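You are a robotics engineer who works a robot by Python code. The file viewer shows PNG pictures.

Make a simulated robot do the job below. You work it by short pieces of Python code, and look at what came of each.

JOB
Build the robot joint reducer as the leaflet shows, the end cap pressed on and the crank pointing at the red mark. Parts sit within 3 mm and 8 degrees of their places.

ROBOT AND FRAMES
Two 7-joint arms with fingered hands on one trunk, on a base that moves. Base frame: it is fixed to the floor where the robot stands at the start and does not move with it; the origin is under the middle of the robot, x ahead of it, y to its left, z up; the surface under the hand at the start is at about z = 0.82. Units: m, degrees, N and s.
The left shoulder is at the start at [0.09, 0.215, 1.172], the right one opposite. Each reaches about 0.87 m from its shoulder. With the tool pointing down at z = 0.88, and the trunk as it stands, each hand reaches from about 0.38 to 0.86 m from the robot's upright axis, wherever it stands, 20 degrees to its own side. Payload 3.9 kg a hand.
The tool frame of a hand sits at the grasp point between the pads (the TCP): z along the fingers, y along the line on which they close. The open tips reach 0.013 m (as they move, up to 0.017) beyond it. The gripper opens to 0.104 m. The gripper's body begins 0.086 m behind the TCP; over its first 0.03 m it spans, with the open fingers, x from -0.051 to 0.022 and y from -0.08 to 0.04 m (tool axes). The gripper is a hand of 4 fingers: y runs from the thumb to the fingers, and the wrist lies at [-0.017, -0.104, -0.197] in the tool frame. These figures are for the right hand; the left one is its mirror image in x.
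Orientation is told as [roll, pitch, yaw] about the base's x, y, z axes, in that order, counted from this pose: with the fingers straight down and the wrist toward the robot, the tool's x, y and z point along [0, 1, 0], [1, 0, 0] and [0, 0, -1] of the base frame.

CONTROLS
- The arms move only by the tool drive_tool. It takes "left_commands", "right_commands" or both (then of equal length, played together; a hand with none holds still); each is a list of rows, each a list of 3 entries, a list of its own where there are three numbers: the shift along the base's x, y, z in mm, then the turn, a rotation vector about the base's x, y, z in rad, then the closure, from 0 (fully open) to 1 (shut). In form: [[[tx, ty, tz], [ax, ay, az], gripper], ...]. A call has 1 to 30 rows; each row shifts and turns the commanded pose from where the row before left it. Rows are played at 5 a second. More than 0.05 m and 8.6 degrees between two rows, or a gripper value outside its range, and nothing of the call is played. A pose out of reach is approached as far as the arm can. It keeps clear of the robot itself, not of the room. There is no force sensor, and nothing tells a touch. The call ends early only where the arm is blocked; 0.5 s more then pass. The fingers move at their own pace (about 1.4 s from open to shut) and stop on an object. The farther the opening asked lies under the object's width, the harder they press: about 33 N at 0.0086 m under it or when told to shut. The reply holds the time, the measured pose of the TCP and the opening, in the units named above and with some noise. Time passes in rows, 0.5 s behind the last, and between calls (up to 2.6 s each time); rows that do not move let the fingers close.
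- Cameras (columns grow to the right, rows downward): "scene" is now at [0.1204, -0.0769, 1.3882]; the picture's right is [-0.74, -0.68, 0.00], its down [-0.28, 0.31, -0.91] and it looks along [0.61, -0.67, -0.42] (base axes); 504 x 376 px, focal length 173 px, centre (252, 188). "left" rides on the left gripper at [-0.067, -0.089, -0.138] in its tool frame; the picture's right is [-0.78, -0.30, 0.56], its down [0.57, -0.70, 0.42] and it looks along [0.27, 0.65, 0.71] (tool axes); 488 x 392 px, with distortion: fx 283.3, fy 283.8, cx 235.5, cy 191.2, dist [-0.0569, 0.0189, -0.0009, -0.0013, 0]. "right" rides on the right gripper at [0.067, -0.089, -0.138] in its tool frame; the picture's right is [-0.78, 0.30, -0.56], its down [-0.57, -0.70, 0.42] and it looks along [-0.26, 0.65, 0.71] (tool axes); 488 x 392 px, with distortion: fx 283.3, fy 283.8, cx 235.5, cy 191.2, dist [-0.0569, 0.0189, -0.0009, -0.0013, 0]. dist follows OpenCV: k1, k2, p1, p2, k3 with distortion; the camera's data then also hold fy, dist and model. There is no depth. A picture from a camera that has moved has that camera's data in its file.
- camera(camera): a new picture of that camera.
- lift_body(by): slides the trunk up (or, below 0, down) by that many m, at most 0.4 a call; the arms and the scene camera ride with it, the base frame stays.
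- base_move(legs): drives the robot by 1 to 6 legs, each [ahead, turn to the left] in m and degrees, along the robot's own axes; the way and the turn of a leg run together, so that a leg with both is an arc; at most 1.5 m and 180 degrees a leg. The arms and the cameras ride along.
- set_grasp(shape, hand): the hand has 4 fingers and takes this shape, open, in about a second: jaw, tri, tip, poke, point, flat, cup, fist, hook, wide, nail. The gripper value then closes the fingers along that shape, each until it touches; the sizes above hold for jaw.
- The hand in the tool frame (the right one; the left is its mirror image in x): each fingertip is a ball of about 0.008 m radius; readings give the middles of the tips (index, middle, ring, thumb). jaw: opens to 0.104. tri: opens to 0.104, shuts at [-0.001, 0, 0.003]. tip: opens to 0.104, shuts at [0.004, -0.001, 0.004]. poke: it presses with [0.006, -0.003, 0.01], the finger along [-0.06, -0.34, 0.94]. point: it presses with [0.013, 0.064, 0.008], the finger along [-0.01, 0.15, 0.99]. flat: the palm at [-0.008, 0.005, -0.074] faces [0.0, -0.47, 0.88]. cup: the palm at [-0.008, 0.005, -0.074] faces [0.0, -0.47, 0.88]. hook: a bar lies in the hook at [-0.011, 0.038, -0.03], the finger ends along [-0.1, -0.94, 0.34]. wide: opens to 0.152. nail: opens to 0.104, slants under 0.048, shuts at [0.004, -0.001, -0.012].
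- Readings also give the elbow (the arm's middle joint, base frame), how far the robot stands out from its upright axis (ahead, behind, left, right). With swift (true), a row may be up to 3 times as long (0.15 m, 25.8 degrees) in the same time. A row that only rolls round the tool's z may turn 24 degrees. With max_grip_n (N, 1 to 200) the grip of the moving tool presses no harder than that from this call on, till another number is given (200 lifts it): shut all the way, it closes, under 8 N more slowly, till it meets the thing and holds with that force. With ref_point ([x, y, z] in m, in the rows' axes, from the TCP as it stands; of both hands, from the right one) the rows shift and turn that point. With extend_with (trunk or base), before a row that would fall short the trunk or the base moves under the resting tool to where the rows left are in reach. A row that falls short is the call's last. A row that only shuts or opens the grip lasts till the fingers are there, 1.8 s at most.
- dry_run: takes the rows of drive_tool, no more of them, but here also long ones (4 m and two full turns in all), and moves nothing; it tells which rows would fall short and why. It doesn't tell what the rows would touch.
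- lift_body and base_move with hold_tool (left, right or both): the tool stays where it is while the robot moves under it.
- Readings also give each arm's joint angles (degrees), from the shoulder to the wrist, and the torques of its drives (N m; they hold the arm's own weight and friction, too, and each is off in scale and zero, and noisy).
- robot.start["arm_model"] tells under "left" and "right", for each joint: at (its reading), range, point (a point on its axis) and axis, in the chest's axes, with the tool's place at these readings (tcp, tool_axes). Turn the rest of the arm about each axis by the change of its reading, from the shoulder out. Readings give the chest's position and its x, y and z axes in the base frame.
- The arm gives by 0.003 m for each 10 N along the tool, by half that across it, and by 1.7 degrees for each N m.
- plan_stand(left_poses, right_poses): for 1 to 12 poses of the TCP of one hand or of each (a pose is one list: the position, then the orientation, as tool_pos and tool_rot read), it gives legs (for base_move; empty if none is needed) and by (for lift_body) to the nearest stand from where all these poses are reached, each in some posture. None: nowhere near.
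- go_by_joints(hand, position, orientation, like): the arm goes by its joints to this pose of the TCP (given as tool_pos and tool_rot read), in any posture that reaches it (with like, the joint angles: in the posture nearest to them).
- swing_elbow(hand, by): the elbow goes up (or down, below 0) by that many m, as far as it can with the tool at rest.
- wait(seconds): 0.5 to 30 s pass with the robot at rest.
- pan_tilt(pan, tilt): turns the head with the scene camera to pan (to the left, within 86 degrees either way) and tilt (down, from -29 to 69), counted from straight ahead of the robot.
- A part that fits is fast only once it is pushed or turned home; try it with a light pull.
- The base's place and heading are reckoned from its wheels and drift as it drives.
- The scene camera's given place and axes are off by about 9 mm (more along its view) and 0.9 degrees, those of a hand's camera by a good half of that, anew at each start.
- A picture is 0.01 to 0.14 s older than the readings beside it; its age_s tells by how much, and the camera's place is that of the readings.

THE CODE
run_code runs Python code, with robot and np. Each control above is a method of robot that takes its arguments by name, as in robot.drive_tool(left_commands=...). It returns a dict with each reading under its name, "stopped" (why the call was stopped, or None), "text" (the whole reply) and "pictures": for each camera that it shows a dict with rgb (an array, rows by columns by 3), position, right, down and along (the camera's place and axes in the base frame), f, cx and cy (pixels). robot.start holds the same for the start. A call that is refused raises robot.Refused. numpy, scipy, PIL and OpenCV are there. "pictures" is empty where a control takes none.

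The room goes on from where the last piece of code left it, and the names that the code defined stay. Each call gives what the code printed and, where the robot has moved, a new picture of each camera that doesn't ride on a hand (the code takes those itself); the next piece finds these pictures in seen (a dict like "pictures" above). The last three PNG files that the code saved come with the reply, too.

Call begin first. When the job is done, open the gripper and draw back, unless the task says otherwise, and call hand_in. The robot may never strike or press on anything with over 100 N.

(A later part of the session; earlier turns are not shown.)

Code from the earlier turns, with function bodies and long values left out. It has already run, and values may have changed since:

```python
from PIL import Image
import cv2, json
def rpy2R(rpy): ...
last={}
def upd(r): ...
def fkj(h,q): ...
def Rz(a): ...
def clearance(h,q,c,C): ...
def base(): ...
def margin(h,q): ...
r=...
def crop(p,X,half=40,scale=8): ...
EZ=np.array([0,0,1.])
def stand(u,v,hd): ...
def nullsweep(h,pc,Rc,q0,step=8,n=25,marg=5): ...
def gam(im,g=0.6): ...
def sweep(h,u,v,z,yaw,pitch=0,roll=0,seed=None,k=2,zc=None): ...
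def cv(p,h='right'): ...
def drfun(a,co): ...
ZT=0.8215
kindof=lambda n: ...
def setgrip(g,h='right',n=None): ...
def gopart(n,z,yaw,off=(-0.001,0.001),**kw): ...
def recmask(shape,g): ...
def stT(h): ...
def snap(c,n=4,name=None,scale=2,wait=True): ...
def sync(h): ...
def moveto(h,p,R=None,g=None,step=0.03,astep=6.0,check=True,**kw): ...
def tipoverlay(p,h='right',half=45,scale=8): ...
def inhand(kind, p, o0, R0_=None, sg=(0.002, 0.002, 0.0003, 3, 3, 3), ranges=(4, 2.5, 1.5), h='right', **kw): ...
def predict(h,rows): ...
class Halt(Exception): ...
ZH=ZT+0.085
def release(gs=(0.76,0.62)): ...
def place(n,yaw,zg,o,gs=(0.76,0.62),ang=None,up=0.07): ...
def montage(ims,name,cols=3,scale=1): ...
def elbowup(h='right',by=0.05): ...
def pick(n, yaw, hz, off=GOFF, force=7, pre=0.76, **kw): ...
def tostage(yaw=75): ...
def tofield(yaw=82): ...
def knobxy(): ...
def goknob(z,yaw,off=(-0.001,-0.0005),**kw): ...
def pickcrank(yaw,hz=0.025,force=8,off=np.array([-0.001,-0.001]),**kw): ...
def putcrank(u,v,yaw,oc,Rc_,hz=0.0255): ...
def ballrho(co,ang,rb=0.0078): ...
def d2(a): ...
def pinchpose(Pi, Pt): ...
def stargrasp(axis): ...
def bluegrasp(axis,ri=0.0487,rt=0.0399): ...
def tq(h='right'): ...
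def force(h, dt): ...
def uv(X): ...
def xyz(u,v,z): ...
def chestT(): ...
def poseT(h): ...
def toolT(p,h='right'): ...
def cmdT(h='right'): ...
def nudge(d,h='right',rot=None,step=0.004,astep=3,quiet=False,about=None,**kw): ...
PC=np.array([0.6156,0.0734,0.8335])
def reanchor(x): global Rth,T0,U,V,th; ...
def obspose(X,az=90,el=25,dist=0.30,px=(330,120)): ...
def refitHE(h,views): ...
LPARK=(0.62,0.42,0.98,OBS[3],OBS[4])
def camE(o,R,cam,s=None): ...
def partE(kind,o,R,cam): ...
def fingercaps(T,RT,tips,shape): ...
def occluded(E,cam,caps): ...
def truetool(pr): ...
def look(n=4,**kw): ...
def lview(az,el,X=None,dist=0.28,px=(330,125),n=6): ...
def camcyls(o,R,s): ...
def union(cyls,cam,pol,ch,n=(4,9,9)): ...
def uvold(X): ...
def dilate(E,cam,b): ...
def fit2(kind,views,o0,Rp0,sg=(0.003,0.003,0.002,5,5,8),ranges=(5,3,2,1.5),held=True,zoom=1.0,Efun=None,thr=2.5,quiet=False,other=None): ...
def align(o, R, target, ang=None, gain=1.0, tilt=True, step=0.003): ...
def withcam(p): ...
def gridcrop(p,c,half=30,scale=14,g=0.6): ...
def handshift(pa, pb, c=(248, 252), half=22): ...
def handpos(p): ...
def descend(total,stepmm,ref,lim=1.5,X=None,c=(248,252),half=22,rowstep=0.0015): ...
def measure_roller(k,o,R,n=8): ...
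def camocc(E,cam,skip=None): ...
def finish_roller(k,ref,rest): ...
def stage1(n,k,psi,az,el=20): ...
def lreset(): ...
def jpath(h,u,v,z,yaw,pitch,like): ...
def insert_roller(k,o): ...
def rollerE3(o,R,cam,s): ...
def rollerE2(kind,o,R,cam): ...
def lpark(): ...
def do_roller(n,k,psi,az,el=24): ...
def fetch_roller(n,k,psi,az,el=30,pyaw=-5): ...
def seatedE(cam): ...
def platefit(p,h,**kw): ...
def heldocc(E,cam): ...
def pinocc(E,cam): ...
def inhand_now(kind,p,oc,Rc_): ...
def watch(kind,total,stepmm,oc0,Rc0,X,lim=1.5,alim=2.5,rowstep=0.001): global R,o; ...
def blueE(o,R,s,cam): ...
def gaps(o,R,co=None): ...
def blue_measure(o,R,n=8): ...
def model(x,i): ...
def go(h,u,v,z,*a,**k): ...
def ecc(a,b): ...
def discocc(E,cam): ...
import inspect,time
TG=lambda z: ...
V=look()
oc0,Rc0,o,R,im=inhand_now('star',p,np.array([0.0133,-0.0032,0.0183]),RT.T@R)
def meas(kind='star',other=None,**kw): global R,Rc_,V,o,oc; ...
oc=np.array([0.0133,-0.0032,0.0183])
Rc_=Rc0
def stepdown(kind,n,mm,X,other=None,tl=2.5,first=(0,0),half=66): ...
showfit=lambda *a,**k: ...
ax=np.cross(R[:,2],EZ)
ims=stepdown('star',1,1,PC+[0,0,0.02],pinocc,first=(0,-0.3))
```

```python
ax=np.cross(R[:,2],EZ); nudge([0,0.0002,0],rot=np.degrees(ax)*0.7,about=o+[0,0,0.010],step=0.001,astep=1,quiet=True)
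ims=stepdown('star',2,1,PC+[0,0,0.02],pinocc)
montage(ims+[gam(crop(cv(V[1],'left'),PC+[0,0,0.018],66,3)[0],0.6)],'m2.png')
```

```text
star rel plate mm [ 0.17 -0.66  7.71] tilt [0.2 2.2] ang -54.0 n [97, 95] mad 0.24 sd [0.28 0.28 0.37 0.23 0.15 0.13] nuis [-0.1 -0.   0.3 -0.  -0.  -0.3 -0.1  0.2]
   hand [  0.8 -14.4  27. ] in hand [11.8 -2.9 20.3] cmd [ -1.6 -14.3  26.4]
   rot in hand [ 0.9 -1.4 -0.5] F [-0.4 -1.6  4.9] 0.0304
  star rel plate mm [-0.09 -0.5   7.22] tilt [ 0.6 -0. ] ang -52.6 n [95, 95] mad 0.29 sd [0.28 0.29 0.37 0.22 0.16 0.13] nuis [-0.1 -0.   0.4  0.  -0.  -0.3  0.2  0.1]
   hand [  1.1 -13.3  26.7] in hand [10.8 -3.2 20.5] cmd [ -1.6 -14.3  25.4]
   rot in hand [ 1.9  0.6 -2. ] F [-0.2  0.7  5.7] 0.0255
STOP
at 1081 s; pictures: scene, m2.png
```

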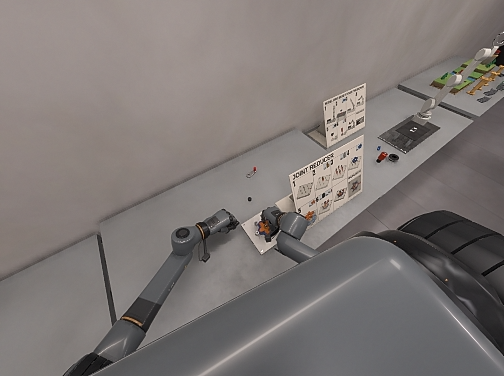

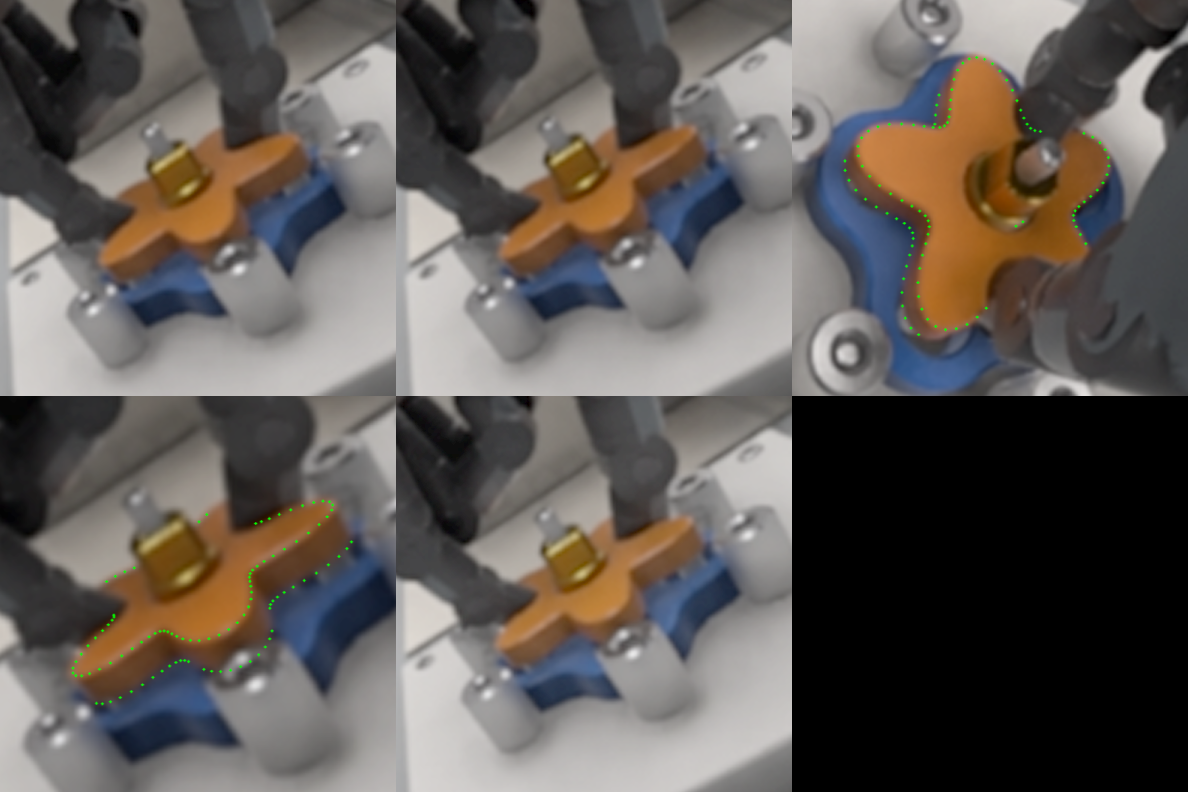

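```python
print(last['right_fingertips'])
T,RT=truetool(V[0]); print([((T+RT@np.array(t)-PC)*1000).round(1) for t in last['right_fingertips']])
nudge([0,0,0.001],step=0.001,quiet=True)
setgrip(0.66); print(last['right_gripper_width'],last['right_fingertips'])
setgrip(0.58); print(last['right_gripper_width'],last['right_fingertips'])
V=look(); o,R,ims=fit2('star',V,o,R,other=pinocc)
montage(ims+[gam(crop(cv(V[1],'left'),PC+[0,0,0.018],70,4)[0],0.6)],'m.png')
```

```text
[[0.0084, 0.0184, 0.0043], [-0.0111, -0.0024, -0.0576], [-0.0295, -0.005, -0.0633], [-0.0015, -0.0217, 0.0027]]
[array([20.8, -8.4, 22.6]), array([ -2.9, -28.2,  83.3]), array([ -9.1, -46.1,  87.7]), array([-20.5, -10.2,  24.4])]
0.036 [[0.0097, 0.0235, 0.0045], [-0.0111, -0.0024, -0.0576], [-0.0295, -0.005, -0.0633], [-0.0005, -0.0266, 0.0024]]
0.0423 [[0.0086, 0.0282, 0.0042], [-0.0113, -0.0038, -0.047], [-0.0298, -0.0068, -0.0551], [0.0, -0.0296, 0.0039]]
  star rel plate mm [0.16 0.02 4.54] tilt [-0.1  0.4] ang -54.3 n [92, 108] mad 0.28 sd [0.28 0.28 0.37 0.21 0.17 0.12] nuis [-0.1 -0.   0.4 -0.  -0.1 -0.4 -0.3  0.1]
at 1084 s; pictures: scene, m.png
```

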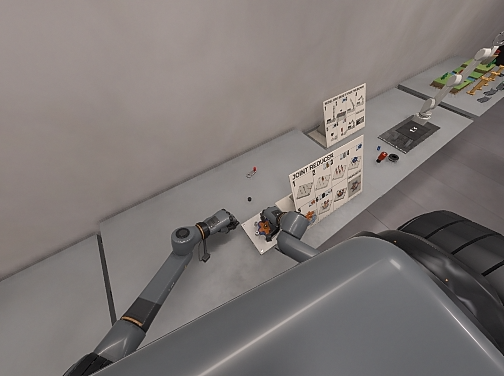

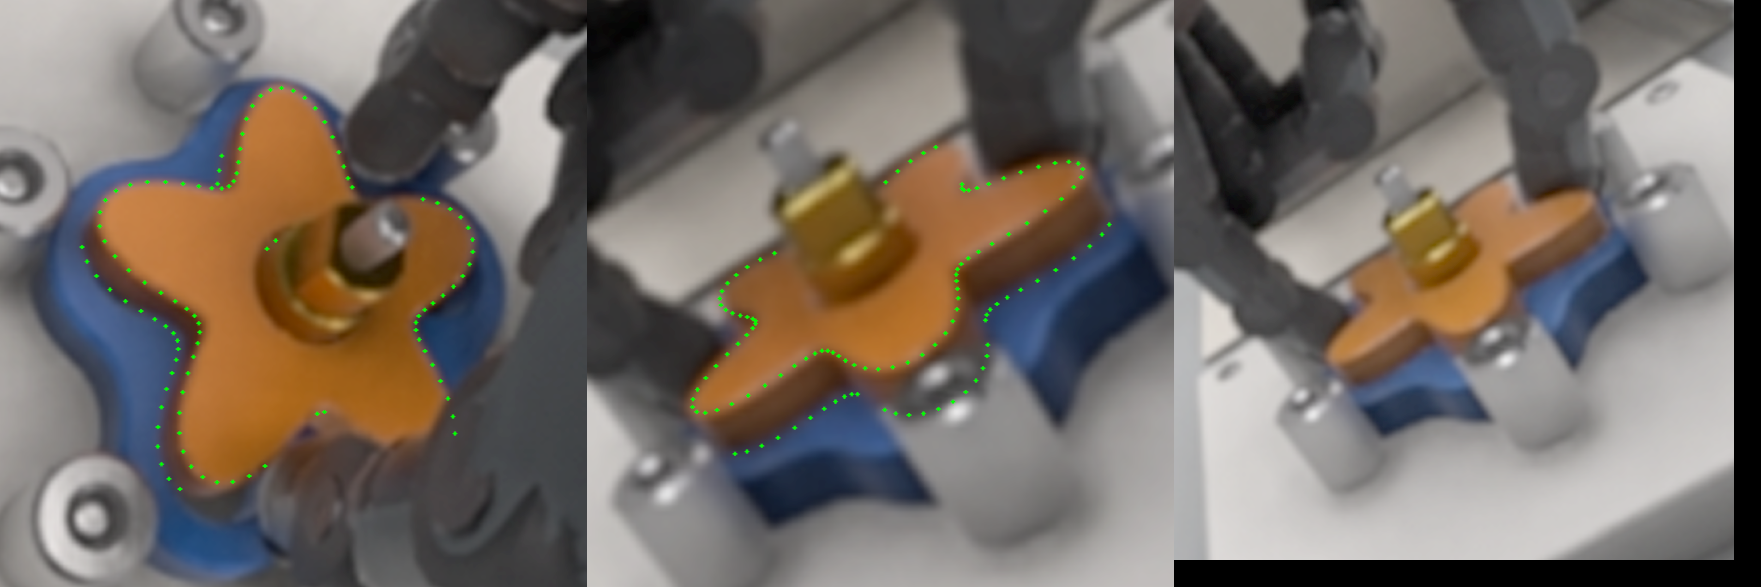

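```python
nudge([0,0,0.012],step=0.003,quiet=True); nudge([0,0,0.03],step=0.008,quiet=True)
go('right',0.615,0.045,0.915,-11,step=0.01,quiet=True)
V=look(); o,R,ims=fit2('star',V,o,R,other=pinocc); STAR=(o.copy(),R.copy())
montage(ims+[gam(crop(cv(V[1],'left'),PC+[0,0,0.018],70,4)[0],0.6),gam(crop(cv(V[0]),PC+[0,0,0.018],110,3)[0],0.8)],'m.png')
```

```text
star rel plate mm [ 0.46 -0.31  4.41] tilt [0.2 0.6] ang -54.1 n [112, 115] mad 0.22 sd [0.28 0.27 0.38 0.2  0.15 0.11] nuis [-0.1  0.   0.6  0.2 -0.2 -0.4  0.   0. ]
at 1087 s; pictures: scene, m.png
```

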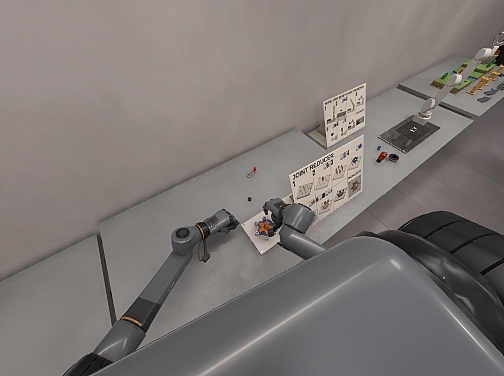

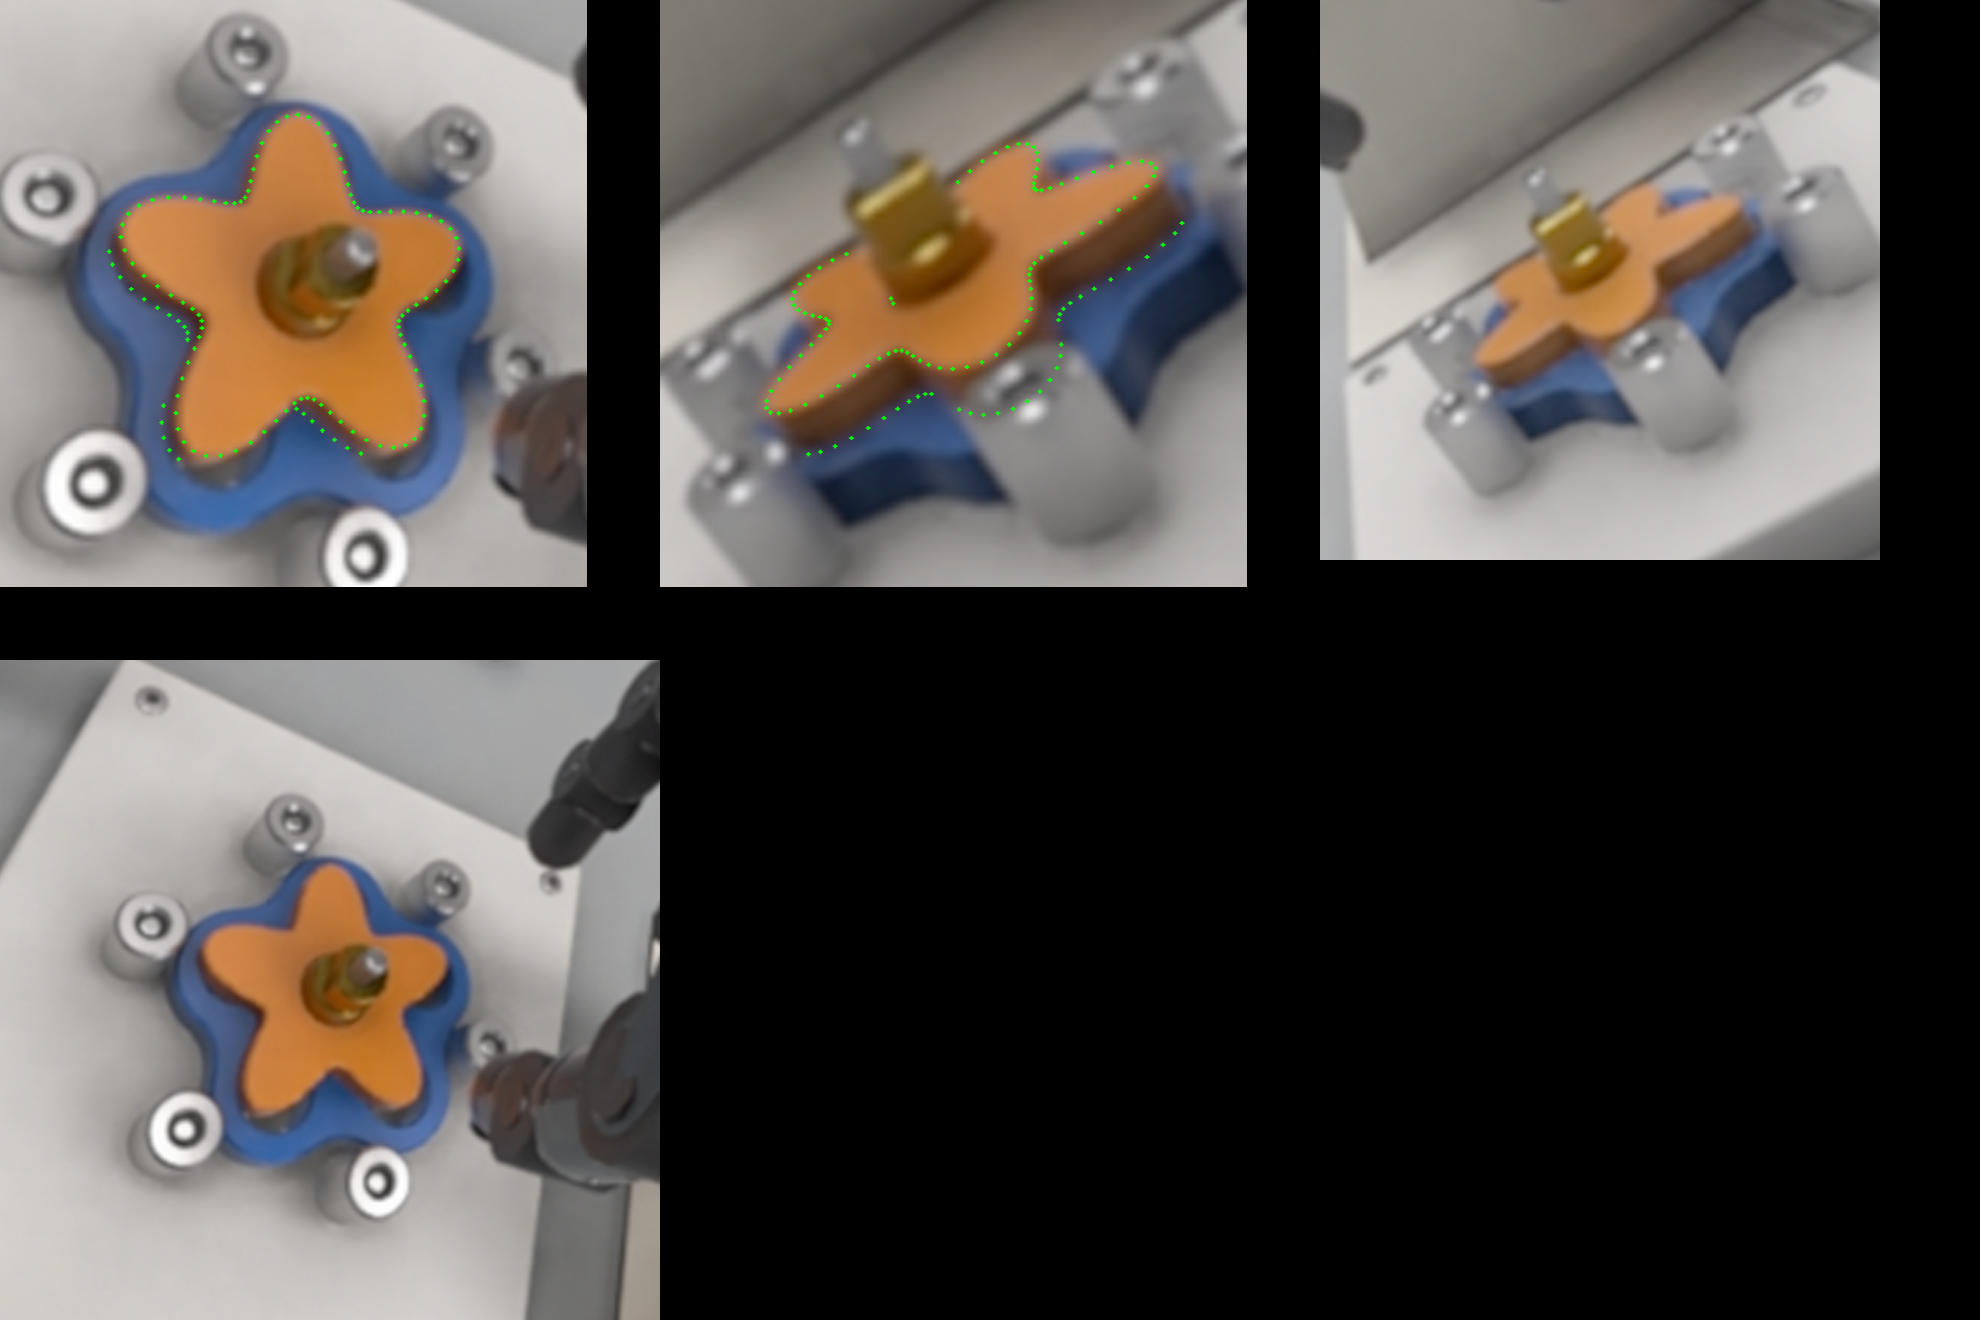

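```python
lpark(); k=knobxy(); print(k); stT('right')
for yaw in (-10,-20,-30):
    print('yaw',yaw); sweep('right',k[0],k[1],ZT+0.025,yaw)
print('final')
for yaw in (-15,-25,-35):
    print('yaw',yaw); sweep('right',PC[0]+0.002,PC[1]-0.045,PC[2]+0.051,yaw)
```

```text
[ 0.9263 -0.086 ]
right uvz [0.6158 0.0445 0.9157] rpyT [  0.2  -0.2 -11. ] w 0.0435 q [-31, 31, -27, 125, -11, -52, 40] el [ 0.17 -0.01  1.16] clr [ 45. 100. 245.] cz 1.386
yaw -10
    [ 35.  13.  -8.  38.  16. -35.   6.] el [0.52 0.02 1.17] clr [-11. 115. 176.]
    [ 36.  25. -38.  42.  31. -31.  23.] el [ 0.51 -0.02  1.19] clr [-37. 144. 176.]
    [ 50.  -2.  61.  29. -25. -32. -26.] el [0.56 0.08 1.21] clr [ 41. 120. 176.]
    [ 60.  -0. 100.  24. -52. -27. -36.] el [0.58 0.07 1.24] clr [ 52. 140. 176.]
    [  57.   34. -113.   27.  -32.    9.  157.] el [ 0.55 -0.05  1.25] clr [ 12. 190. 176.]
    [  60.   35. -124.   32.   -9.    5.  144.] el [ 0.56 -0.05  1.26] clr [ 17. 195. 176.]
    [  61.   36. -125.   41.   25.   -2.  110.] el [ 0.56 -0.05  1.27] clr [ 17. 199. 176.]
yaw -20
    [ 34.  12. -11.  38.   4. -35.  26.] el [0.51 0.03 1.17] clr [ -1. 110. 176.]
    [ 39.   2.  19.  34. -13. -34.  11.] el [0.53 0.06 1.18] clr [ 27.  98. 176.]
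    [ 44.  -3.  42.  31. -27. -32.   1.] el [0.55 0.08 1.19] clr [ 43. 102. 176.]
    [ 43.  34. -71.  45.  31. -28.  63.] el [ 0.52 -0.05  1.22] clr [-25. 174. 176.]
    [ 48.  36. -86.  46.  35. -24.  74.] el [ 0.53 -0.06  1.23] clr [-13. 187. 176.]
    [  54.   37. -101.   47.   37.  -20.   85.] el [ 0.54 -0.06  1.25] clr [  0. 195. 176.]
    [  63.   35. -127.   46.   34.  -12.  112.] el [ 0.56 -0.05  1.28] clr [ 22. 200. 176.]
yaw -30
    [ 35.  10.  -8.  35.  -9. -37.  42.] el [0.52 0.04 1.17] clr [ 15. 104. 176.]
    [ 38.   2.  15.  32. -24. -35.  32.] el [0.53 0.07 1.18] clr [ 35.  96. 176.]
    [ 38.  26. -53.  42.  17. -37.  65.] el [ 0.51 -0.02  1.19] clr [-28. 148. 176.]
    [ 42.  31. -68.  44.  24. -35.  74.] el [ 0.52 -0.04  1.21] clr [-28. 166. 176.]
    [ 48.  34. -83.  46.  30. -32.  83.] el [ 0.53 -0.05  1.23] clr [-16. 180. 176.]
    [  65.   -4.  132.   27. -121.  -13.   19.] el [0.59 0.09 1.24] clr [ 73. 135. 176.]
    [  62.   35. -121.   48.   41.  -22.  108.] el [ 0.56 -0.04  1.28] clr [ 20. 197. 176.]
final
yaw -15
    [-34.   3. -15. 118. -11. -49.  14.] el [0.18 0.13 1.13] clr [ 35.  34. 214.]
    [-33.  15. -20. 118. -12. -49.  28.] el [0.17 0.07 1.14] clr [ 35.  82. 214.]
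    [-28.  34. -29. 118. -14. -49.  50.] el [ 0.18 -0.02  1.16] clr [ 35. 122. 214.]
    [-17.  56. -45. 119. -16. -50.  77.] el [ 0.23 -0.12  1.21] clr [ 35. 138. 214.]
    [  2.  70. -67. 119. -17. -51.  99.] el [ 0.3  -0.16  1.26] clr [ 35. 146. 214.]
    [ 26.  75. -94. 119. -19. -52. 116.] el [ 0.36 -0.18  1.3 ] clr [ 35. 150. 214.]
    [  51.   73. -121.  119.  -20.  -54.  131.] el [ 0.43 -0.18  1.34] clr [ 35. 150. 214.]
yaw -25
    [-35.   1. -17. 116. -22. -50.  28.] el [0.18 0.13 1.13] clr [ 31.  28. 214.]
    [-36. -12. -12. 116. -22. -48.  14.] el [0.2  0.19 1.14] clr [ 31.  -1. 214.]
    [-27.  33. -32. 117. -20. -55.  62.] el [ 0.19 -0.02  1.16] clr [ 31. 114. 214.]
    [-14.  55. -49. 118. -18. -58.  87.] el [ 0.24 -0.12  1.2 ] clr [ 31. 129. 214.]
    [  7.  68. -72. 120. -16. -60. 108.] el [ 0.31 -0.16  1.26] clr [ 31. 136. 214.]
    [ 31.  73. -99. 121. -14. -62. 123.] el [ 0.38 -0.18  1.3 ] clr [ 31. 140. 214.]
    [  56.   69. -126.  120.  -13.  -62.  139.] el [ 0.45 -0.17  1.34] clr [ 31. 142. 214.]
yaw -35
    [-33.   7. -22. 114. -30. -55.  49.] el [0.18 0.11 1.13] clr [ 28.  49. 214.]
    [-29.  20. -28. 115. -28. -59.  61.] el [0.18 0.04 1.13] clr [ 28.  94. 214.]
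    [-25.  32. -34. 116. -24. -62.  74.] el [ 0.2  -0.02  1.15] clr [ 28. 107. 214.]
    [-10.  54. -52. 118. -18. -67.  97.] el [ 0.26 -0.11  1.2 ] clr [ 28. 122. 214.]
    [ 11.  66. -76. 120. -12. -69. 116.] el [ 0.33 -0.16  1.25] clr [ 28. 129. 214.]
    [  35.   70. -103.  121.   -8.  -70.  131.] el [ 0.4  -0.17  1.29] clr [ 28. 133. 214.]
    [  60.   65. -129.  122.   -4.  -69.  147.] el [ 0.47 -0.16  1.34] clr [ 28. 136. 214.]
at 1090 s; pictures: scene
```

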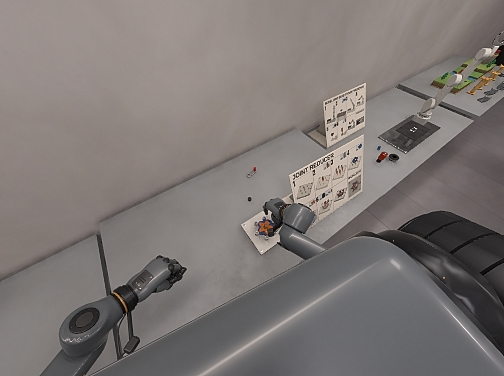

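```python
print(base(), chestT()[0]); print({k:v for k,v in last.items() if 'stand' in k or 'out' in k})
def vsweep(b,zc,u,v,z,yaw,seed):
    c0,C0=chestT(); b0=base(); Rd=Rz(b[2]-b0[2]); c=np.r_[b[0],b[1],0]+Rd@(c0-np.r_[b0[0],b0[1],0]); c[2]=zc; C=Rd@C0
    L=nullsweep('right',C.T@(np.array([u,v,z])-c),C.T@rpy2R([0,0,yaw]),seed,step=10)
    L.sort(key=lambda q:q[2],reverse=True)
    for q in [q for q in L if -70<q[2]<15]:
        print('   ',q.round(0),'el',(C@fkj('right',np.radians(q))[2][3]+c).round(2),'clr',np.round(np.array(clearance('right',q,c,C))*1000))
for b,zc in [((0.293,0.329,15),1.386),((0.293,0.329,30),1.386),((0.30,0.45,5),1.386),((0.30,0.45,15),1.386)]:
    print(b,zc); vsweep(b,zc,k[0],k[1],ZT+0.025,-20,[20,30,-30,60,0,-40,30])
```

```text
[ 0.2921  0.3287 -9.7627] [0.2918 0.3282 1.386 ]
{'stands out': [0.421, 0.238, 0.545, 0.423], "right joints allow a turn about the tool's z of": [60.0, -300.0], "left joints allow a turn about the tool's z of": [250.0, -170.0], 'right hand out of reach, approached as far as the arm can': 'row 1', 'left hand out of reach, approached as far as the arm can': 'row 1'}
(0.293, 0.329, 15) 1.386
    [  4.  22.  14.  68.   8. -43.  22.] el [0.5  0.03 1.12] clr [  3. 142. 176.]
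    [  3.  27.   8.  68.  10. -42.  28.] el [0.49 0.01 1.13] clr [ -9. 156. 176.]
    [  1.  31.   2.  68.  12. -41.  33.] el [ 0.49 -0.    1.14] clr [-21. 170. 176.]
    [  1.  36.  -4.  69.  14. -40.  39.] el [ 0.49 -0.02  1.15] clr [-31. 184. 176.]
    [  0.  40. -10.  69.  16. -38.  46.] el [ 0.5  -0.04  1.16] clr [-39. 198. 176.]
    [  1.  45. -16.  69.  17. -36.  52.] el [ 0.5  -0.05  1.18] clr [-39. 212. 176.]
    [  1.  49. -22.  70.  18. -35.  58.] el [ 0.51 -0.06  1.19] clr [-38. 224. 176.]
    [  2.  53. -28.  70.  19. -33.  64.] el [ 0.51 -0.07  1.2 ] clr [-33. 236. 176.]
    [  4.  57. -35.  70.  19. -31.  70.] el [ 0.52 -0.08  1.22] clr [-26. 245. 176.]
    [  6.  60. -41.  70.  19. -29.  76.] el [ 0.53 -0.09  1.23] clr [-19. 253. 176.]
    [  9.  63. -48.  70.  18. -28.  83.] el [ 0.54 -0.09  1.24] clr [-11. 260. 176.]
    [ 12.  66. -54.  70.  17. -26.  89.] el [ 0.55 -0.09  1.25] clr [ -3. 264. 176.]
    [ 15.  68. -61.  70.  16. -24.  95.] el [ 0.55 -0.1   1.26] clr [  4. 268. 176.]
    [ 19.  70. -68.  70.  14. -23. 101.] el [ 0.56 -0.1   1.27] clr [ 11. 270. 176.]
(0.293, 0.329, 30) 1.386
    [-18.  37.  12.  75.  18. -37.  40.] el [ 0.5  -0.01  1.16] clr [-29. 192. 176.]
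    [-20.  42.   7.  75.  19. -35.  47.] el [ 0.5  -0.03  1.18] clr [-36. 206. 176.]
    [-21.  46.   1.  75.  19. -33.  54.] el [ 0.51 -0.04  1.19] clr [-37. 220. 176.]
    [-22.  51.  -4.  75.  19. -30.  61.] el [ 0.51 -0.05  1.21] clr [-31. 233. 176.]
    [-22.  55.  -9.  74.  18. -28.  68.] el [ 0.52 -0.06  1.22] clr [-23. 244. 176.]
    [-22.  59. -14.  74.  17. -26.  75.] el [ 0.53 -0.07  1.24] clr [-15. 255. 176.]
    [-21.  63. -19.  74.  15. -24.  82.] el [ 0.54 -0.08  1.25] clr [ -7. 264. 176.]
    [-20.  66. -24.  74.  13. -23.  89.] el [ 0.55 -0.08  1.26] clr [  1. 271. 176.]
    [-19.  69. -29.  73.  11. -21.  97.] el [ 0.56 -0.08  1.27] clr [  9. 277. 176.]
    [-17.  72. -34.  73.   8. -20. 104.] el [ 0.57 -0.08  1.28] clr [ 16. 282. 176.]
    [-15.  74. -40.  72.   5. -18. 111.] el [ 0.58 -0.08  1.29] clr [ 23. 286. 176.]
    [-13.  76. -45.  72.   1. -17. 118.] el [ 0.59 -0.08  1.3 ] clr [ 29. 289. 176.]
    [-10.  78. -50.  71.  -2. -16. 125.] el [ 0.59 -0.08  1.3 ] clr [ 35. 292. 176.]
    [ -7.  80. -55.  70.  -6. -15. 132.] el [ 0.6  -0.07  1.31] clr [ 41. 293. 176.]
    [ -4.  81. -60.  70. -10. -14. 139.] el [ 0.61 -0.07  1.32] clr [ 46. 295. 176.]
    [ -1.  82. -65.  69. -14. -14. 145.] el [ 0.62 -0.07  1.32] clr [ 50. 296. 176.]
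(0.3, 0.45, 5) 1.386
    [ 24.  31.   9.  39.  26. -35.   2.] el [0.55 0.11 1.18] clr [ 41. 168. 176.]
    [ 23.  33.   1.  40.  30. -33.   6.] el [0.54 0.1  1.18] clr [ 34. 175. 176.]
    [ 22.  36.  -6.  41.  34. -32.  11.] el [0.54 0.09 1.18] clr [ 27. 182. 176.]
    [ 21.  39. -14.  42.  37. -30.  15.] el [0.54 0.08 1.19] clr [ 21. 190. 176.]
    [ 22.  42. -21.  43.  41. -28.  20.] el [0.54 0.07 1.19] clr [ 15. 198. 176.]
    [ 22.  45. -28.  44.  44. -26.  24.] el [0.54 0.06 1.2 ] clr [ 11. 206. 176.]
    [ 23.  48. -36.  44.  47. -24.  29.] el [0.54 0.05 1.21] clr [  8. 213. 176.]
    [ 24.  50. -44.  45.  49. -22.  34.] el [0.54 0.05 1.22] clr [  7. 220. 176.]
    [ 26.  53. -51.  45.  51. -20.  39.] el [0.54 0.04 1.23] clr [  7. 226. 176.]
    [ 28.  54. -59.  46.  52. -17.  44.] el [0.55 0.04 1.23] clr [  9. 230. 176.]
    [ 32.  52. -64.  22. -54.  16. 151.] el [0.56 0.05 1.23] clr [  3. 222. 176.]
    [ 31.  56. -66.  46.  53. -15.  49.] el [0.55 0.03 1.24] clr [ 11. 234. 176.]
(0.3, 0.45, 15) 1.386
    [  8.  37.  13.  50.  32. -35.   6.] el [0.54 0.1  1.17] clr [ 34. 193. 176.]
    [  7.  41.   6.  50.  35. -33.  11.] el [0.53 0.09 1.17] clr [ 26. 203. 176.]
    [  6.  44.  -1.  51.  38. -31.  16.] el [0.53 0.07 1.18] clr [ 19. 212. 176.]
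    [  5.  47.  -8.  51.  41. -29.  21.] el [0.53 0.06 1.19] clr [ 13. 222. 176.]
    [  5.  51. -15.  52.  44. -26.  26.] el [0.53 0.06 1.2 ] clr [  9. 231. 176.]
    [  6.  54. -22.  52.  46. -24.  32.] el [0.54 0.05 1.21] clr [  6. 240. 176.]
    [  7.  57. -29.  53.  47. -21.  37.] el [0.54 0.04 1.22] clr [  6. 247. 176.]
    [ 11.  57. -29.  30. -77.  19. 157.] el [0.56 0.05 1.23] clr [ -4. 246. 176.]
    [ 12.  59. -36.  31. -70.  17. 156.] el [0.56 0.04 1.23] clr [ -1. 249. 176.]
    [  8.  60. -36.  53.  48. -19.  43.] el [0.54 0.04 1.23] clr [  7. 253. 176.]
    [ 13.  60. -42.  31. -63.  16. 155.] el [0.56 0.04 1.24] clr [  2. 251. 176.]
    [ 10.  62. -43.  53.  48. -16.  48.] el [0.55 0.03 1.24] clr [  9. 258. 176.]
    [ 14.  62. -49.  32. -56.  14. 153.] el [0.56 0.04 1.24] clr [  5. 254. 176.]
    [ 12.  64. -50.  53.  47. -14.  55.] el [0.55 0.03 1.25] clr [ 12. 261. 176.]
    [ 15.  63. -55.  33. -49.  12. 151.] el [0.57 0.04 1.25] clr [  8. 256. 176.]
    [ 14.  66. -57.  53.  45. -11.  61.] el [0.56 0.03 1.26] clr [ 14. 264. 176.]
    [ 17.  64. -60.  34. -41.  11. 148.] el [0.57 0.04 1.25] clr [ 10. 258. 176.]
    [ 16.  67. -62.  52.  43.  -9.  68.] el [0.56 0.03 1.26] clr [ 17. 265. 176.]
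    [ 18.  65. -65.  36. -34.   9. 145.] el [0.57 0.04 1.25] clr [ 13. 259. 176.]
    [ 18.  68. -68.  52.  39.  -7.  75.] el [0.57 0.03 1.27] clr [ 19. 266. 176.]
    [ 19.  66. -69.  37. -26.   8. 140.] el [0.57 0.03 1.26] clr [ 15. 261. 176.]
at 1090 s; pictures: none, as the robot has not moved
```

```python
def vopts(b,zc,u,v,z,yaw,seed=[20,25,-30,60,0,-40,40],pitch=0,roll=0):
    c0,C0=chestT(); b0=base(); Rd=Rz(b[2]-b0[2]); c=np.r_[b[0],b[1],0]+Rd@(c0-np.r_[b0[0],b0[1],0]); c[2]=zc; C=Rd@C0
    try: L=nullsweep('right',C.T@(np.array([u,v,z])-c),C.T@rpy2R([roll,pitch,yaw]),seed,step=10)
    except Exception as e: return None
    L=[q for q in L if -50<q[2]<-5 and q[5]<0]
    if not L: return None
    cl=np.array([clearance('right',q,c,C) for q in L]); q=min(L,key=lambda q:abs(q[2]+28))
    return (cl.min(0)*1000).round(),q.round(0),round(margin('right',q))
t=time.time()
for b in [(0.293,0.329,-10),(0.31,0.45,-10),(0.31,0.52,-10),(0.31,0.55,0)]:
    for zc in (1.386,1.30,1.22):
        for yaw in (-25,-45):
            print(b,zc,yaw,vopts(b,zc,k[0],k[1],ZT+0.025,yaw))
print(time.time()-t)
```

```text
(0.293, 0.329, -10) 1.386 -25 (array([-25., 103., 176.]), array([ 35.,  18., -28.,  39.,   8., -36.,  44.]), 37)
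(0.293, 0.329, -10) 1.386 -45 (array([  2., 105., 176.]), array([ 39.,  14., -30.,  32.,  -5., -44.,  71.]), 30)
(0.293, 0.329, -10) 1.3 -25 (array([-45., 100., 167.]), array([ 31.,  29., -31.,  64.,  15., -52.,  46.]), 52)
(0.293, 0.329, -10) 1.3 -45 (array([-23.,  96., 167.]), array([ 32.,  21., -26.,  59.,  -0., -62.,  65.]), 44)
(0.293, 0.329, -10) 1.22 -25 (array([-35., 123., 115.]), array([ 31.,  34., -28.,  77.,  18., -64.,  44.]), 51)
(0.293, 0.329, -10) 1.22 -45 (array([-32., 104., 115.]), array([ 34.,  30., -31.,  73.,   9., -74.,  65.]), 41)
(0.31, 0.45, -10) 1.386 -25 None
(0.31, 0.45, -10) 1.386 -45 None
(0.31, 0.45, -10) 1.3 -25 (array([ -8., 155., 176.]), array([ 34.,  37., -30.,  54.,  31., -43.,  32.]), 52)
(0.31, 0.45, -10) 1.3 -45 (array([ 15., 146., 176.]), array([ 34.,  31., -25.,  50.,  12., -52.,  55.]), 48)
(0.31, 0.45, -10) 1.22 -25 (array([-27., 166., 142.]), array([ 32.,  43., -25.,  68.,  32., -55.,  32.]), 60)
(0.31, 0.45, -10) 1.22 -45 (array([ -3., 158., 136.]), array([ 34.,  40., -28.,  66.,  20., -63.,  57.]), 52)
(0.31, 0.52, -10) 1.386 -25 None
(0.31, 0.52, -10) 1.386 -45 None
(0.31, 0.52, -10) 1.3 -25 (array([ 40., 188., 176.]), array([ 46.,  34., -27.,  27.,  45., -35.,   9.]), 25)
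(0.31, 0.52, -10) 1.3 -45 (array([ 65., 176., 176.]), array([ 45.,  31., -28.,  28.,  23., -40.,  44.]), 26)
(0.31, 0.52, -10) 1.22 -25 (array([ 11., 192., 169.]), array([ 39.,  45., -28.,  53.,  43., -48.,  21.]), 51)
(0.31, 0.52, -10) 1.22 -45 (array([ 37., 184., 160.]), array([ 40.,  43., -31.,  53.,  28., -55.,  49.]), 51)
(0.31, 0.55, 0) 1.386 -25 None
(0.31, 0.55, 0) 1.386 -45 None
(0.31, 0.55, 0) 1.3 -25 (array([ 45., 211., 176.]), array([ 34.,  50., -28.,  36.,  57., -34.,   9.]), 34)
(0.31, 0.55, 0) 1.3 -45 (array([ 62., 200., 176.]), array([ 32.,  47., -28.,  39.,  34., -40.,  46.]), 37)
(0.31, 0.55, 0) 1.22 -25 (array([ 19., 231., 176.]), array([ 27.,  62., -27.,  57.,  56., -43.,  21.]), 55)
(0.31, 0.55, 0) 1.22 -45 (array([ 37., 222., 167.]), array([ 27.,  59., -28.,  59.,  38., -51.,  51.]), 57)
1.6784744262695312
at 1090 s; pictures: none, as the robot has not moved
```

```python
B2=(0.31,0.55,0)
for zc in (1.30,1.34,1.386):
    print('zc',zc)
    for nm,(u_,v_,z_) in dict(knobhover=(k[0],k[1],ZH),knob=(k[0],k[1],ZT+0.025),final=(PC[0]+0.002,PC[1]-0.045,PC[2]+0.051),cap=(0.787,0.039,ZT+0.0125),capput=(PC[0],PC[1],PC[2]+0.05)).items():
        for yaw in (-25,-40):
            print('  ',nm,yaw,vopts(B2,zc,u_,v_,z_,yaw))
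c0,C0=chestT(); b0=base(); Rd=Rz(B2[2]-b0[2]); C=Rd@C0
for zc in (1.30,1.386):
  c=np.r_[B2[0],B2[1],zc]
  for az in (50,65,80,95):
    o_=obspose(PC+[0,0,0.04],az,18,0.26,(330,125))
    L=nullsweep('left',C.T@(np.array(o_[:3])-c),C.T@rpy2R([0,o_[4],o_[3]]),[8,21,-45,73,-72,32,80],step=10)
    if L:
        q=max(L,key=lambda q:margin('left',q)); print(zc,az,np.round(o_,2),q.round(0),round(margin('left',q)),np.round(np.array(clearance('left',q,c,C))*1000))
    else: print(zc,az,None)
```

```text
zc 1.3
   knobhover -25 (array([ 35., 228., 236.]), array([ 28.,  60., -28.,  53.,  57., -41.,  20.]), 51)
   knobhover -40 (array([ 48., 222., 236.]), array([ 28.,  59., -31.,  56.,  42., -45.,  45.]), 54)
   knob -25 (array([ 45., 211., 176.]), array([ 34.,  50., -28.,  36.,  57., -34.,   9.]), 34)
   knob -40 (array([ 56., 203., 176.]), array([ 32.,  49., -30.,  40.,  39., -38.,  40.]), 38)
   final -25 None
   final -40 None
   cap -25 (array([ 69., 224., 163.]), array([-10.,  68., -26.,  96.,  21., -37.,  67.]), 48)
   cap -40 (array([ 90., 217., 164.]), array([ -7.,  68., -29.,  97.,  16., -48.,  85.]), 47)
   capput -25 None
   capput -40 None
zc 1.34
   knobhover -25 (array([ 47., 220., 236.]), array([ 30.,  52., -25.,  43.,  54., -38.,  13.]), 41)
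   knobhover -40 (array([ 59., 206., 236.]), array([ 29.,  51., -27.,  46.,  38., -41.,  41.]), 44)
   knob -25 None
   knob -40 None
   final -25 (array([ 31., 282., 214.]), array([-41., 103., -30., 105., -42., -22., 157.]), 15)
   final -40 (array([ 27., 278., 214.]), array([-44.,  98., -25., 112., -15., -34., 138.]), 22)
   cap -25 (array([ 71., 214., 164.]), array([ -7.,  64., -31.,  89.,  17., -33.,  69.]), 55)
   cap -40 (array([ 93., 190., 163.]), array([ -6.,  59., -28.,  90.,  11., -45.,  81.]), 54)
   capput -25 (array([ 73., 260., 213.]), array([-45.,  99., -26., 113., -30., -29., 140.]), 21)
   capput -40 (array([ 69., 237., 213.]), array([-42.,  95., -27., 119., -13., -42., 132.]), 24)
zc 1.386
   knobhover -25 None
   knobhover -40 (array([ 80., 202., 236.]), array([ 38.,  42., -26.,  24.,  39., -32.,  31.]), 22)
   knob -25 None
   knob -40 None
   final -25 (array([ 31., 236., 214.]), array([-37.,  86., -29.,  99., -34., -20., 133.]), 29)
   final -40 (array([ 27., 236., 214.]), array([-38.,  80., -26., 105., -13., -34., 120.]), 28)
   cap -25 (array([ 75., 188., 163.]), array([ -5.,  55., -30.,  79.,  13., -29.,  65.]), 61)
   cap -40 (array([ 97., 180., 163.]), array([ -4.,  50., -27.,  79.,   6., -41.,  78.]), 62)
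   capput -25 (array([ 73., 208., 213.]), array([-38.,  82., -28., 107., -26., -27., 121.]), 28)
   capput -40 (array([ 69., 185., 213.]), array([-38.,  75., -26., 111., -13., -41., 115.]), 28)
1.3 50 None
1.3 65 None
1.3 80 [  0.72   0.16   0.88 -92.8  -30.1 ] [  66.  -17. -113.   38.   37.   21.   43.] 6 [211.  89. 126.]
1.3 95 [  0.69   0.19   0.88 -77.8  -30.1 ] [ 43.  -6. -86.  58. -18.  -3.  63.] 17 [224.  61. 126.]
1.386 50 None
1.386 65 None
1.386 80 None
1.386 95 [  0.69   0.19   0.88 -77.8  -30.1 ] [ 37. -16. -81.  46.  61.  -1. -26.] 7 [224.  26. 126.]
at 1090 s; pictures: none, as the robot has not moved
```

```python
go('right',0.63,0.10,0.96,-11,step=0.02,quiet=True); go('right',0.70,0.16,1.03,-15,step=0.03); 
go('left',LPARK[0],LPARK[1]+0.03,1.06,*LPARK[3:],step=0.03)
print({k_:v for k_,v in last.items() if 'pan' in k_ or 'tilt' in k_ or 'head' in k_})
r=robot.pan_tilt(pan=80,tilt=55); upd(r); Image.fromarray(r['pictures']['scene']['rgb']).resize((1008,752)).save('s.png')
```

```text
right uvz [0.7023 0.1577 1.028 ] rpyT [  0.1  -0.3 -14.7] w 0.0435 q [-8, 13, -40, 127, -20, -84, 42] el [0.29 0.06 1.1 ] clr [164.  27. 219.] cz 1.385
left uvz [0.6196 0.4491 1.0595] rpyT [ -0.1 -20.7 -67.2] w 0.0001 q [-47, 70, -3, 132, -63, 25, 96] el [0.32 0.81 1.32] clr [434.  87. 340.] cz 1.385
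{'robot x, y, heading': [0.3996, 0.1851, -33.3], 'head pan, tilt': [-25.0, 55.0]}
Traceback (most recent call last):
  File "code141", line 4, in <module>
    r=robot.pan_tilt(pan=80,tilt=55); upd(r); Image.fromarray(r['pictures']['scene']['rgb']).resize((1008,752)).save('s.png')
                                                              ~~~~~~~~~~~~~^^^^^^^^^
KeyError: 'scene'
at 1096 s; pictures: scene
```

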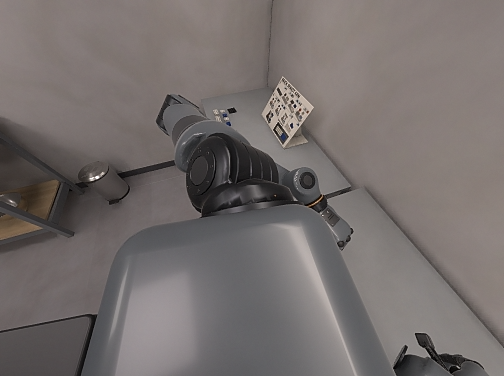

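```python
s=seen['scene']
def bp(s,px,py,z):
    d=np.array(s['along'])+np.array(s['right'])*(px-s['cx'])/s['f']+np.array(s['down'])*(py-s['cy'])/s['f']; p0=np.array(s['position']); return uv(p0+d*(z-p0[2])/d[2]).round(2)
for nm,(a,b,z) in dict(leafL=(262,118,0.82),leafR=(283,148,0.82),leafback=(308,141,0.82),junction=(352,189,0.82),parts=(222,115,0.82),bin=(118,200,0.0),shelf=(72,235,0.0),floorwall=(150,168,0),behind=(95,317,0.82)).items(): print(nm,bp(s,a,b,z))
```

```text
leafL [0.83 1.46 0.82]
leafR [0.84 1.12 0.82]
leafback [1.02 1.12 0.82]
junction [1.04 0.71 0.82]
parts [0.56 1.6  0.82]
bin [-0.65  1.76  0.  ]
shelf [-1.02  1.5   0.  ]
floorwall [-0.32  2.12  0.  ]
behind [-0.16  0.56  0.82]
at 1096 s; pictures: none, as the robot has not moved
```

```python
s0=seen['scene']['rgb'].copy()
upd(robot.base_move(legs=[[0,8]])); print(base())
```

```text
[ 0.2926  0.3258 -1.8627]
at 1097 s; pictures: scene
```

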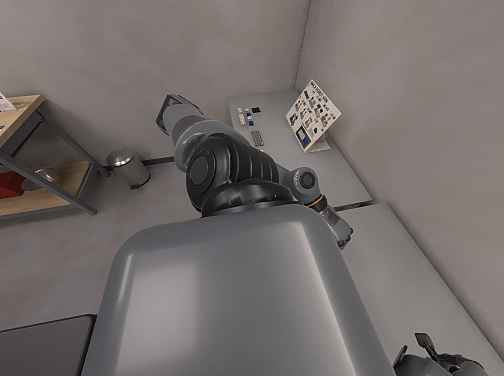

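```python
B1=(0.293,0.329,-10)
r=stand(*B2); print(r['stopped']); sync('right'); sync('left'); stT('right'); stT('left')
upd(robot.pan_tilt(pan=-45,tilt=50))
```

```text
[[0, 87.43619461623064], [0.22482065790885217, 0], [0, -85.57345612812829]]
STOPPED stopped in leg 2: the robot was blocked (the scanner: something stands in the base's way); the commanded pose is now the measured one
base [ 0.2971  0.4082 86.2373]
stopped in leg 2: the robot was blocked (the scanner: something stands in the base's way); the commanded pose is now the measured one
right uvz [0.4251 0.8322 1.0282] rpyT [ 0.2 -0.4 81.3] w 0.0435 q [-8, 13, -40, 127, -21, -84, 42] el [0.57 0.44 1.1 ] clr [438.  26. 219.] cz 1.385
left uvz [0.1442 0.7209 1.0596] rpyT [ -0.  -20.7  28.6] w 0.0001 q [-47, 70, -3, 132, -63, 25, 96] el [-0.19  0.39  1.32] clr [780.  88. 339.] cz 1.385
at 1108 s; pictures: scene
```

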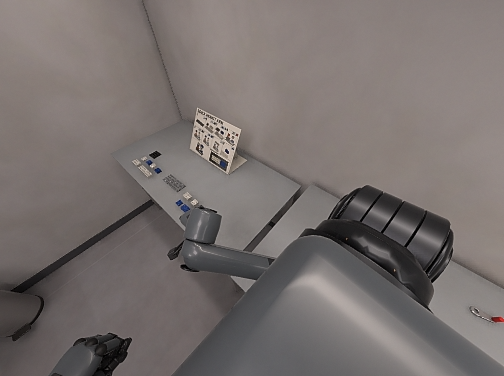

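```python
print(r['text'][:1500])
pr=snap('right',1); pl=snap('left',1,wait=False)
montage([pr['rgb'].astype(np.uint8),pl['rgb'].astype(np.uint8)],'m.png')
s=seen['scene']
for nm,(a,b,z) in dict(corner=(228,277,0.82),edge2=(113,154,0.82),gapback=(305,187,0.82),crank=(482,316,0.825)).items(): print(nm,bp(s,a,b,z))
```

```text
time: 1105.3
left_tool_pos: [0.4205, 0.6059, 1.0606]
left_tool_rot: [0.0, -20.9, 5.2]
left_gripper_width: 0.0001
left_shape: fist
left_fingertips: [[-0.0075, -0.0053, -0.0554], [0.0108, -0.0071, -0.0563], [0.0309, -0.0094, -0.0623], [-0.0196, 0.0172, -0.0192]]
left_joint angles: [-47.1, 70.1, -2.9, 131.6, -62.6, 25.1, 96.2]
left_joint torques: [1.01, 5.96, 4.79, 5.12, 0.65, -0.16, 0.13]
left_elbow: [-0.0175, 0.4318, 1.3232]
right_tool_pos: [0.7227, 0.5943, 1.0281]
right_tool_rot: [0.2, -0.3, 57.7]
right_gripper_width: 0.0435
right_shape: tip
right_fingertips: [[0.0092, 0.0296, 0.0047], [-0.0101, -0.0041, -0.0458], [-0.0291, -0.0065, -0.0535], [0.0, -0.0296, 0.0039]]
right_joint angles: [-8.5, 12.9, -39.7, 126.7, -20.6, -84.3, 41.7]
right_joint torques: [4.95, -2.67, 0.3, 8.27, -1.18, 0.5, -0.11]
right_elbow: [0.6958, 0.1741, 1.0986]
trunk travel left (down, up): [-0.838, 0.102]
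robot x, y, heading: [0.436, 0.256, 62.7]
stands out: [0.486, 0.235, 0.56, 0.341]
chest position: [0.4362, 0.2549, 1.385]
chest axes: [[0.4609, 0.8875, 0.0], [-0.8875, 0.4609, -0.0001], [-0.0001, 0.0, 1.0]]
head pan, tilt: [80.0, 55.0]
stopped in leg 2: the robot was blocked (the scanner: something stands in the base's way); the commanded pose is now the measured one
corner [0.43 0.7  0.82]
edge2 [0.45 1.86 0.82]
gapback [1.06 0.71 0.82]
crank [ 0.93 -0.07  0.83]
at 1108 s; pictures: scene, m.png
```

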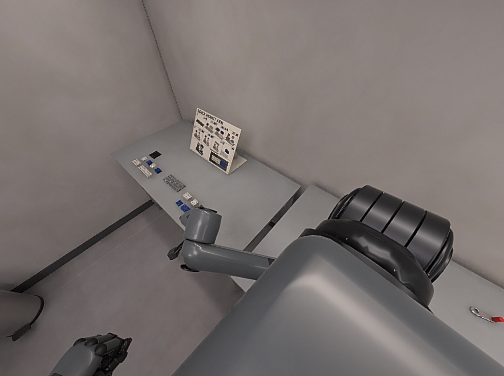

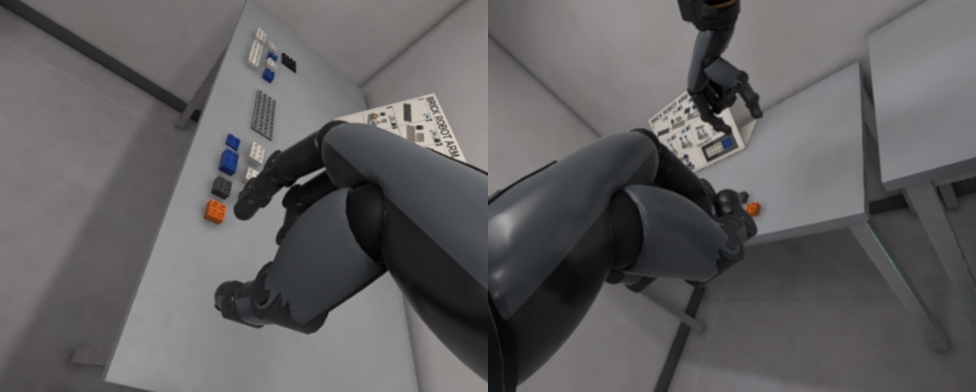

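```python
for b in [(0.293,0.329,20),(0.293,0.329,30),(0.293,0.329,45)]:
    for zc in (1.44,1.475):
        for yaw in (-15,-30):
            print(b,zc,yaw,vopts(b,zc,k[0],k[1],ZT+0.025,yaw),vopts(b,zc,k[0],k[1],ZH,yaw))
```

```text
(0.293, 0.329, 20) 1.44 -15 (array([-26., 194., 176.]), array([  1.,  49., -28.,  57.,  19., -21.,  59.]), 55) (array([ 14., 221., 236.]), array([ -5.,  59., -26.,  73.,  22., -27.,  64.]), 61)
(0.293, 0.329, 20) 1.44 -30 (array([-20., 183., 176.]), array([  2.,  47., -28.,  57.,   9., -31.,  80.]), 55) (array([  7., 214., 236.]), array([ -4.,  58., -28.,  74.,  15., -38.,  83.]), 62)
(0.293, 0.329, 20) 1.475 -15 (array([ -4., 175., 176.]), array([  7.,  42., -27.,  43.,  20., -15.,  53.]), 41) (array([ 20., 200., 236.]), array([ -1.,  55., -30.,  64.,  20., -23.,  65.]), 62)
(0.293, 0.329, 20) 1.475 -30 (array([  0., 169., 176.]), array([  8.,  42., -31.,  43.,   6., -23.,  83.]), 41) (array([ 17., 190., 236.]), array([ -1.,  50., -26.,  65.,  11., -35.,  79.]), 63)
(0.293, 0.329, 30) 1.44 -15 (array([-13., 221., 176.]), array([-12.,  57., -29.,  58.,   9., -13.,  84.]), 54) (array([ 30., 244., 236.]), array([-19.,  71., -30.,  73.,  10., -17.,  94.]), 47)
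(0.293, 0.329, 30) 1.44 -30 (array([-15., 212., 176.]), array([-11.,  55., -27.,  60.,   8., -26.,  95.]), 55) (array([ 28., 238., 236.]), array([-18.,  70., -30.,  76.,  14., -31., 103.]), 48)
(0.293, 0.329, 30) 1.475 -15 (array([  0., 200., 176.]), array([ -6.,  50., -29.,  44.,   8.,  -8.,  80.]), 42) (array([ 32., 226., 236.]), array([-15.,  63., -30.,  65.,   9., -15.,  90.]), 51)
(0.293, 0.329, 30) 1.475 -30 (array([  4., 191., 176.]), array([ -6.,  47., -25.,  48.,   4., -21.,  91.]), 46) (array([ 31., 218., 236.]), array([-14.,  62., -30.,  68.,  11., -28.,  99.]), 52)
(0.293, 0.329, 45) 1.44 -15 (array([  9., 223., 176.]), array([-31.,  53., -13.,  50., -18.,  -2., 113.]), 35) (array([ 56., 248., 236.]), array([-43.,  67., -14.,  62., -36.,  -3., 146.]), 23)
(0.293, 0.329, 45) 1.44 -30 (array([ 10., 221., 176.]), array([-29.,  63., -30.,  57.,  -6., -15., 131.]), 37) (array([ 58., 248., 236.]), array([-40.,  76., -27.,  72.,  -3., -18., 139.]), 26)
(0.293, 0.329, 45) 1.475 -15 (array([ 18., 211., 176.]), array([-23.,  46., -11.,  40.,   0.,  -0.,  87.]), 38) (array([ 53., 233., 236.]), array([-36.,  59., -14.,  56., -24.,  -3., 126.]), 30)
(0.293, 0.329, 45) 1.475 -30 (array([ 22., 212., 176.]), array([-22.,  54., -28.,  43., -11., -11., 128.]), 41) (array([ 57., 234., 236.]), array([-33.,  69., -30.,  64.,  -5., -17., 135.]), 33)
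at 1108 s; pictures: none, as the robot has not moved
```

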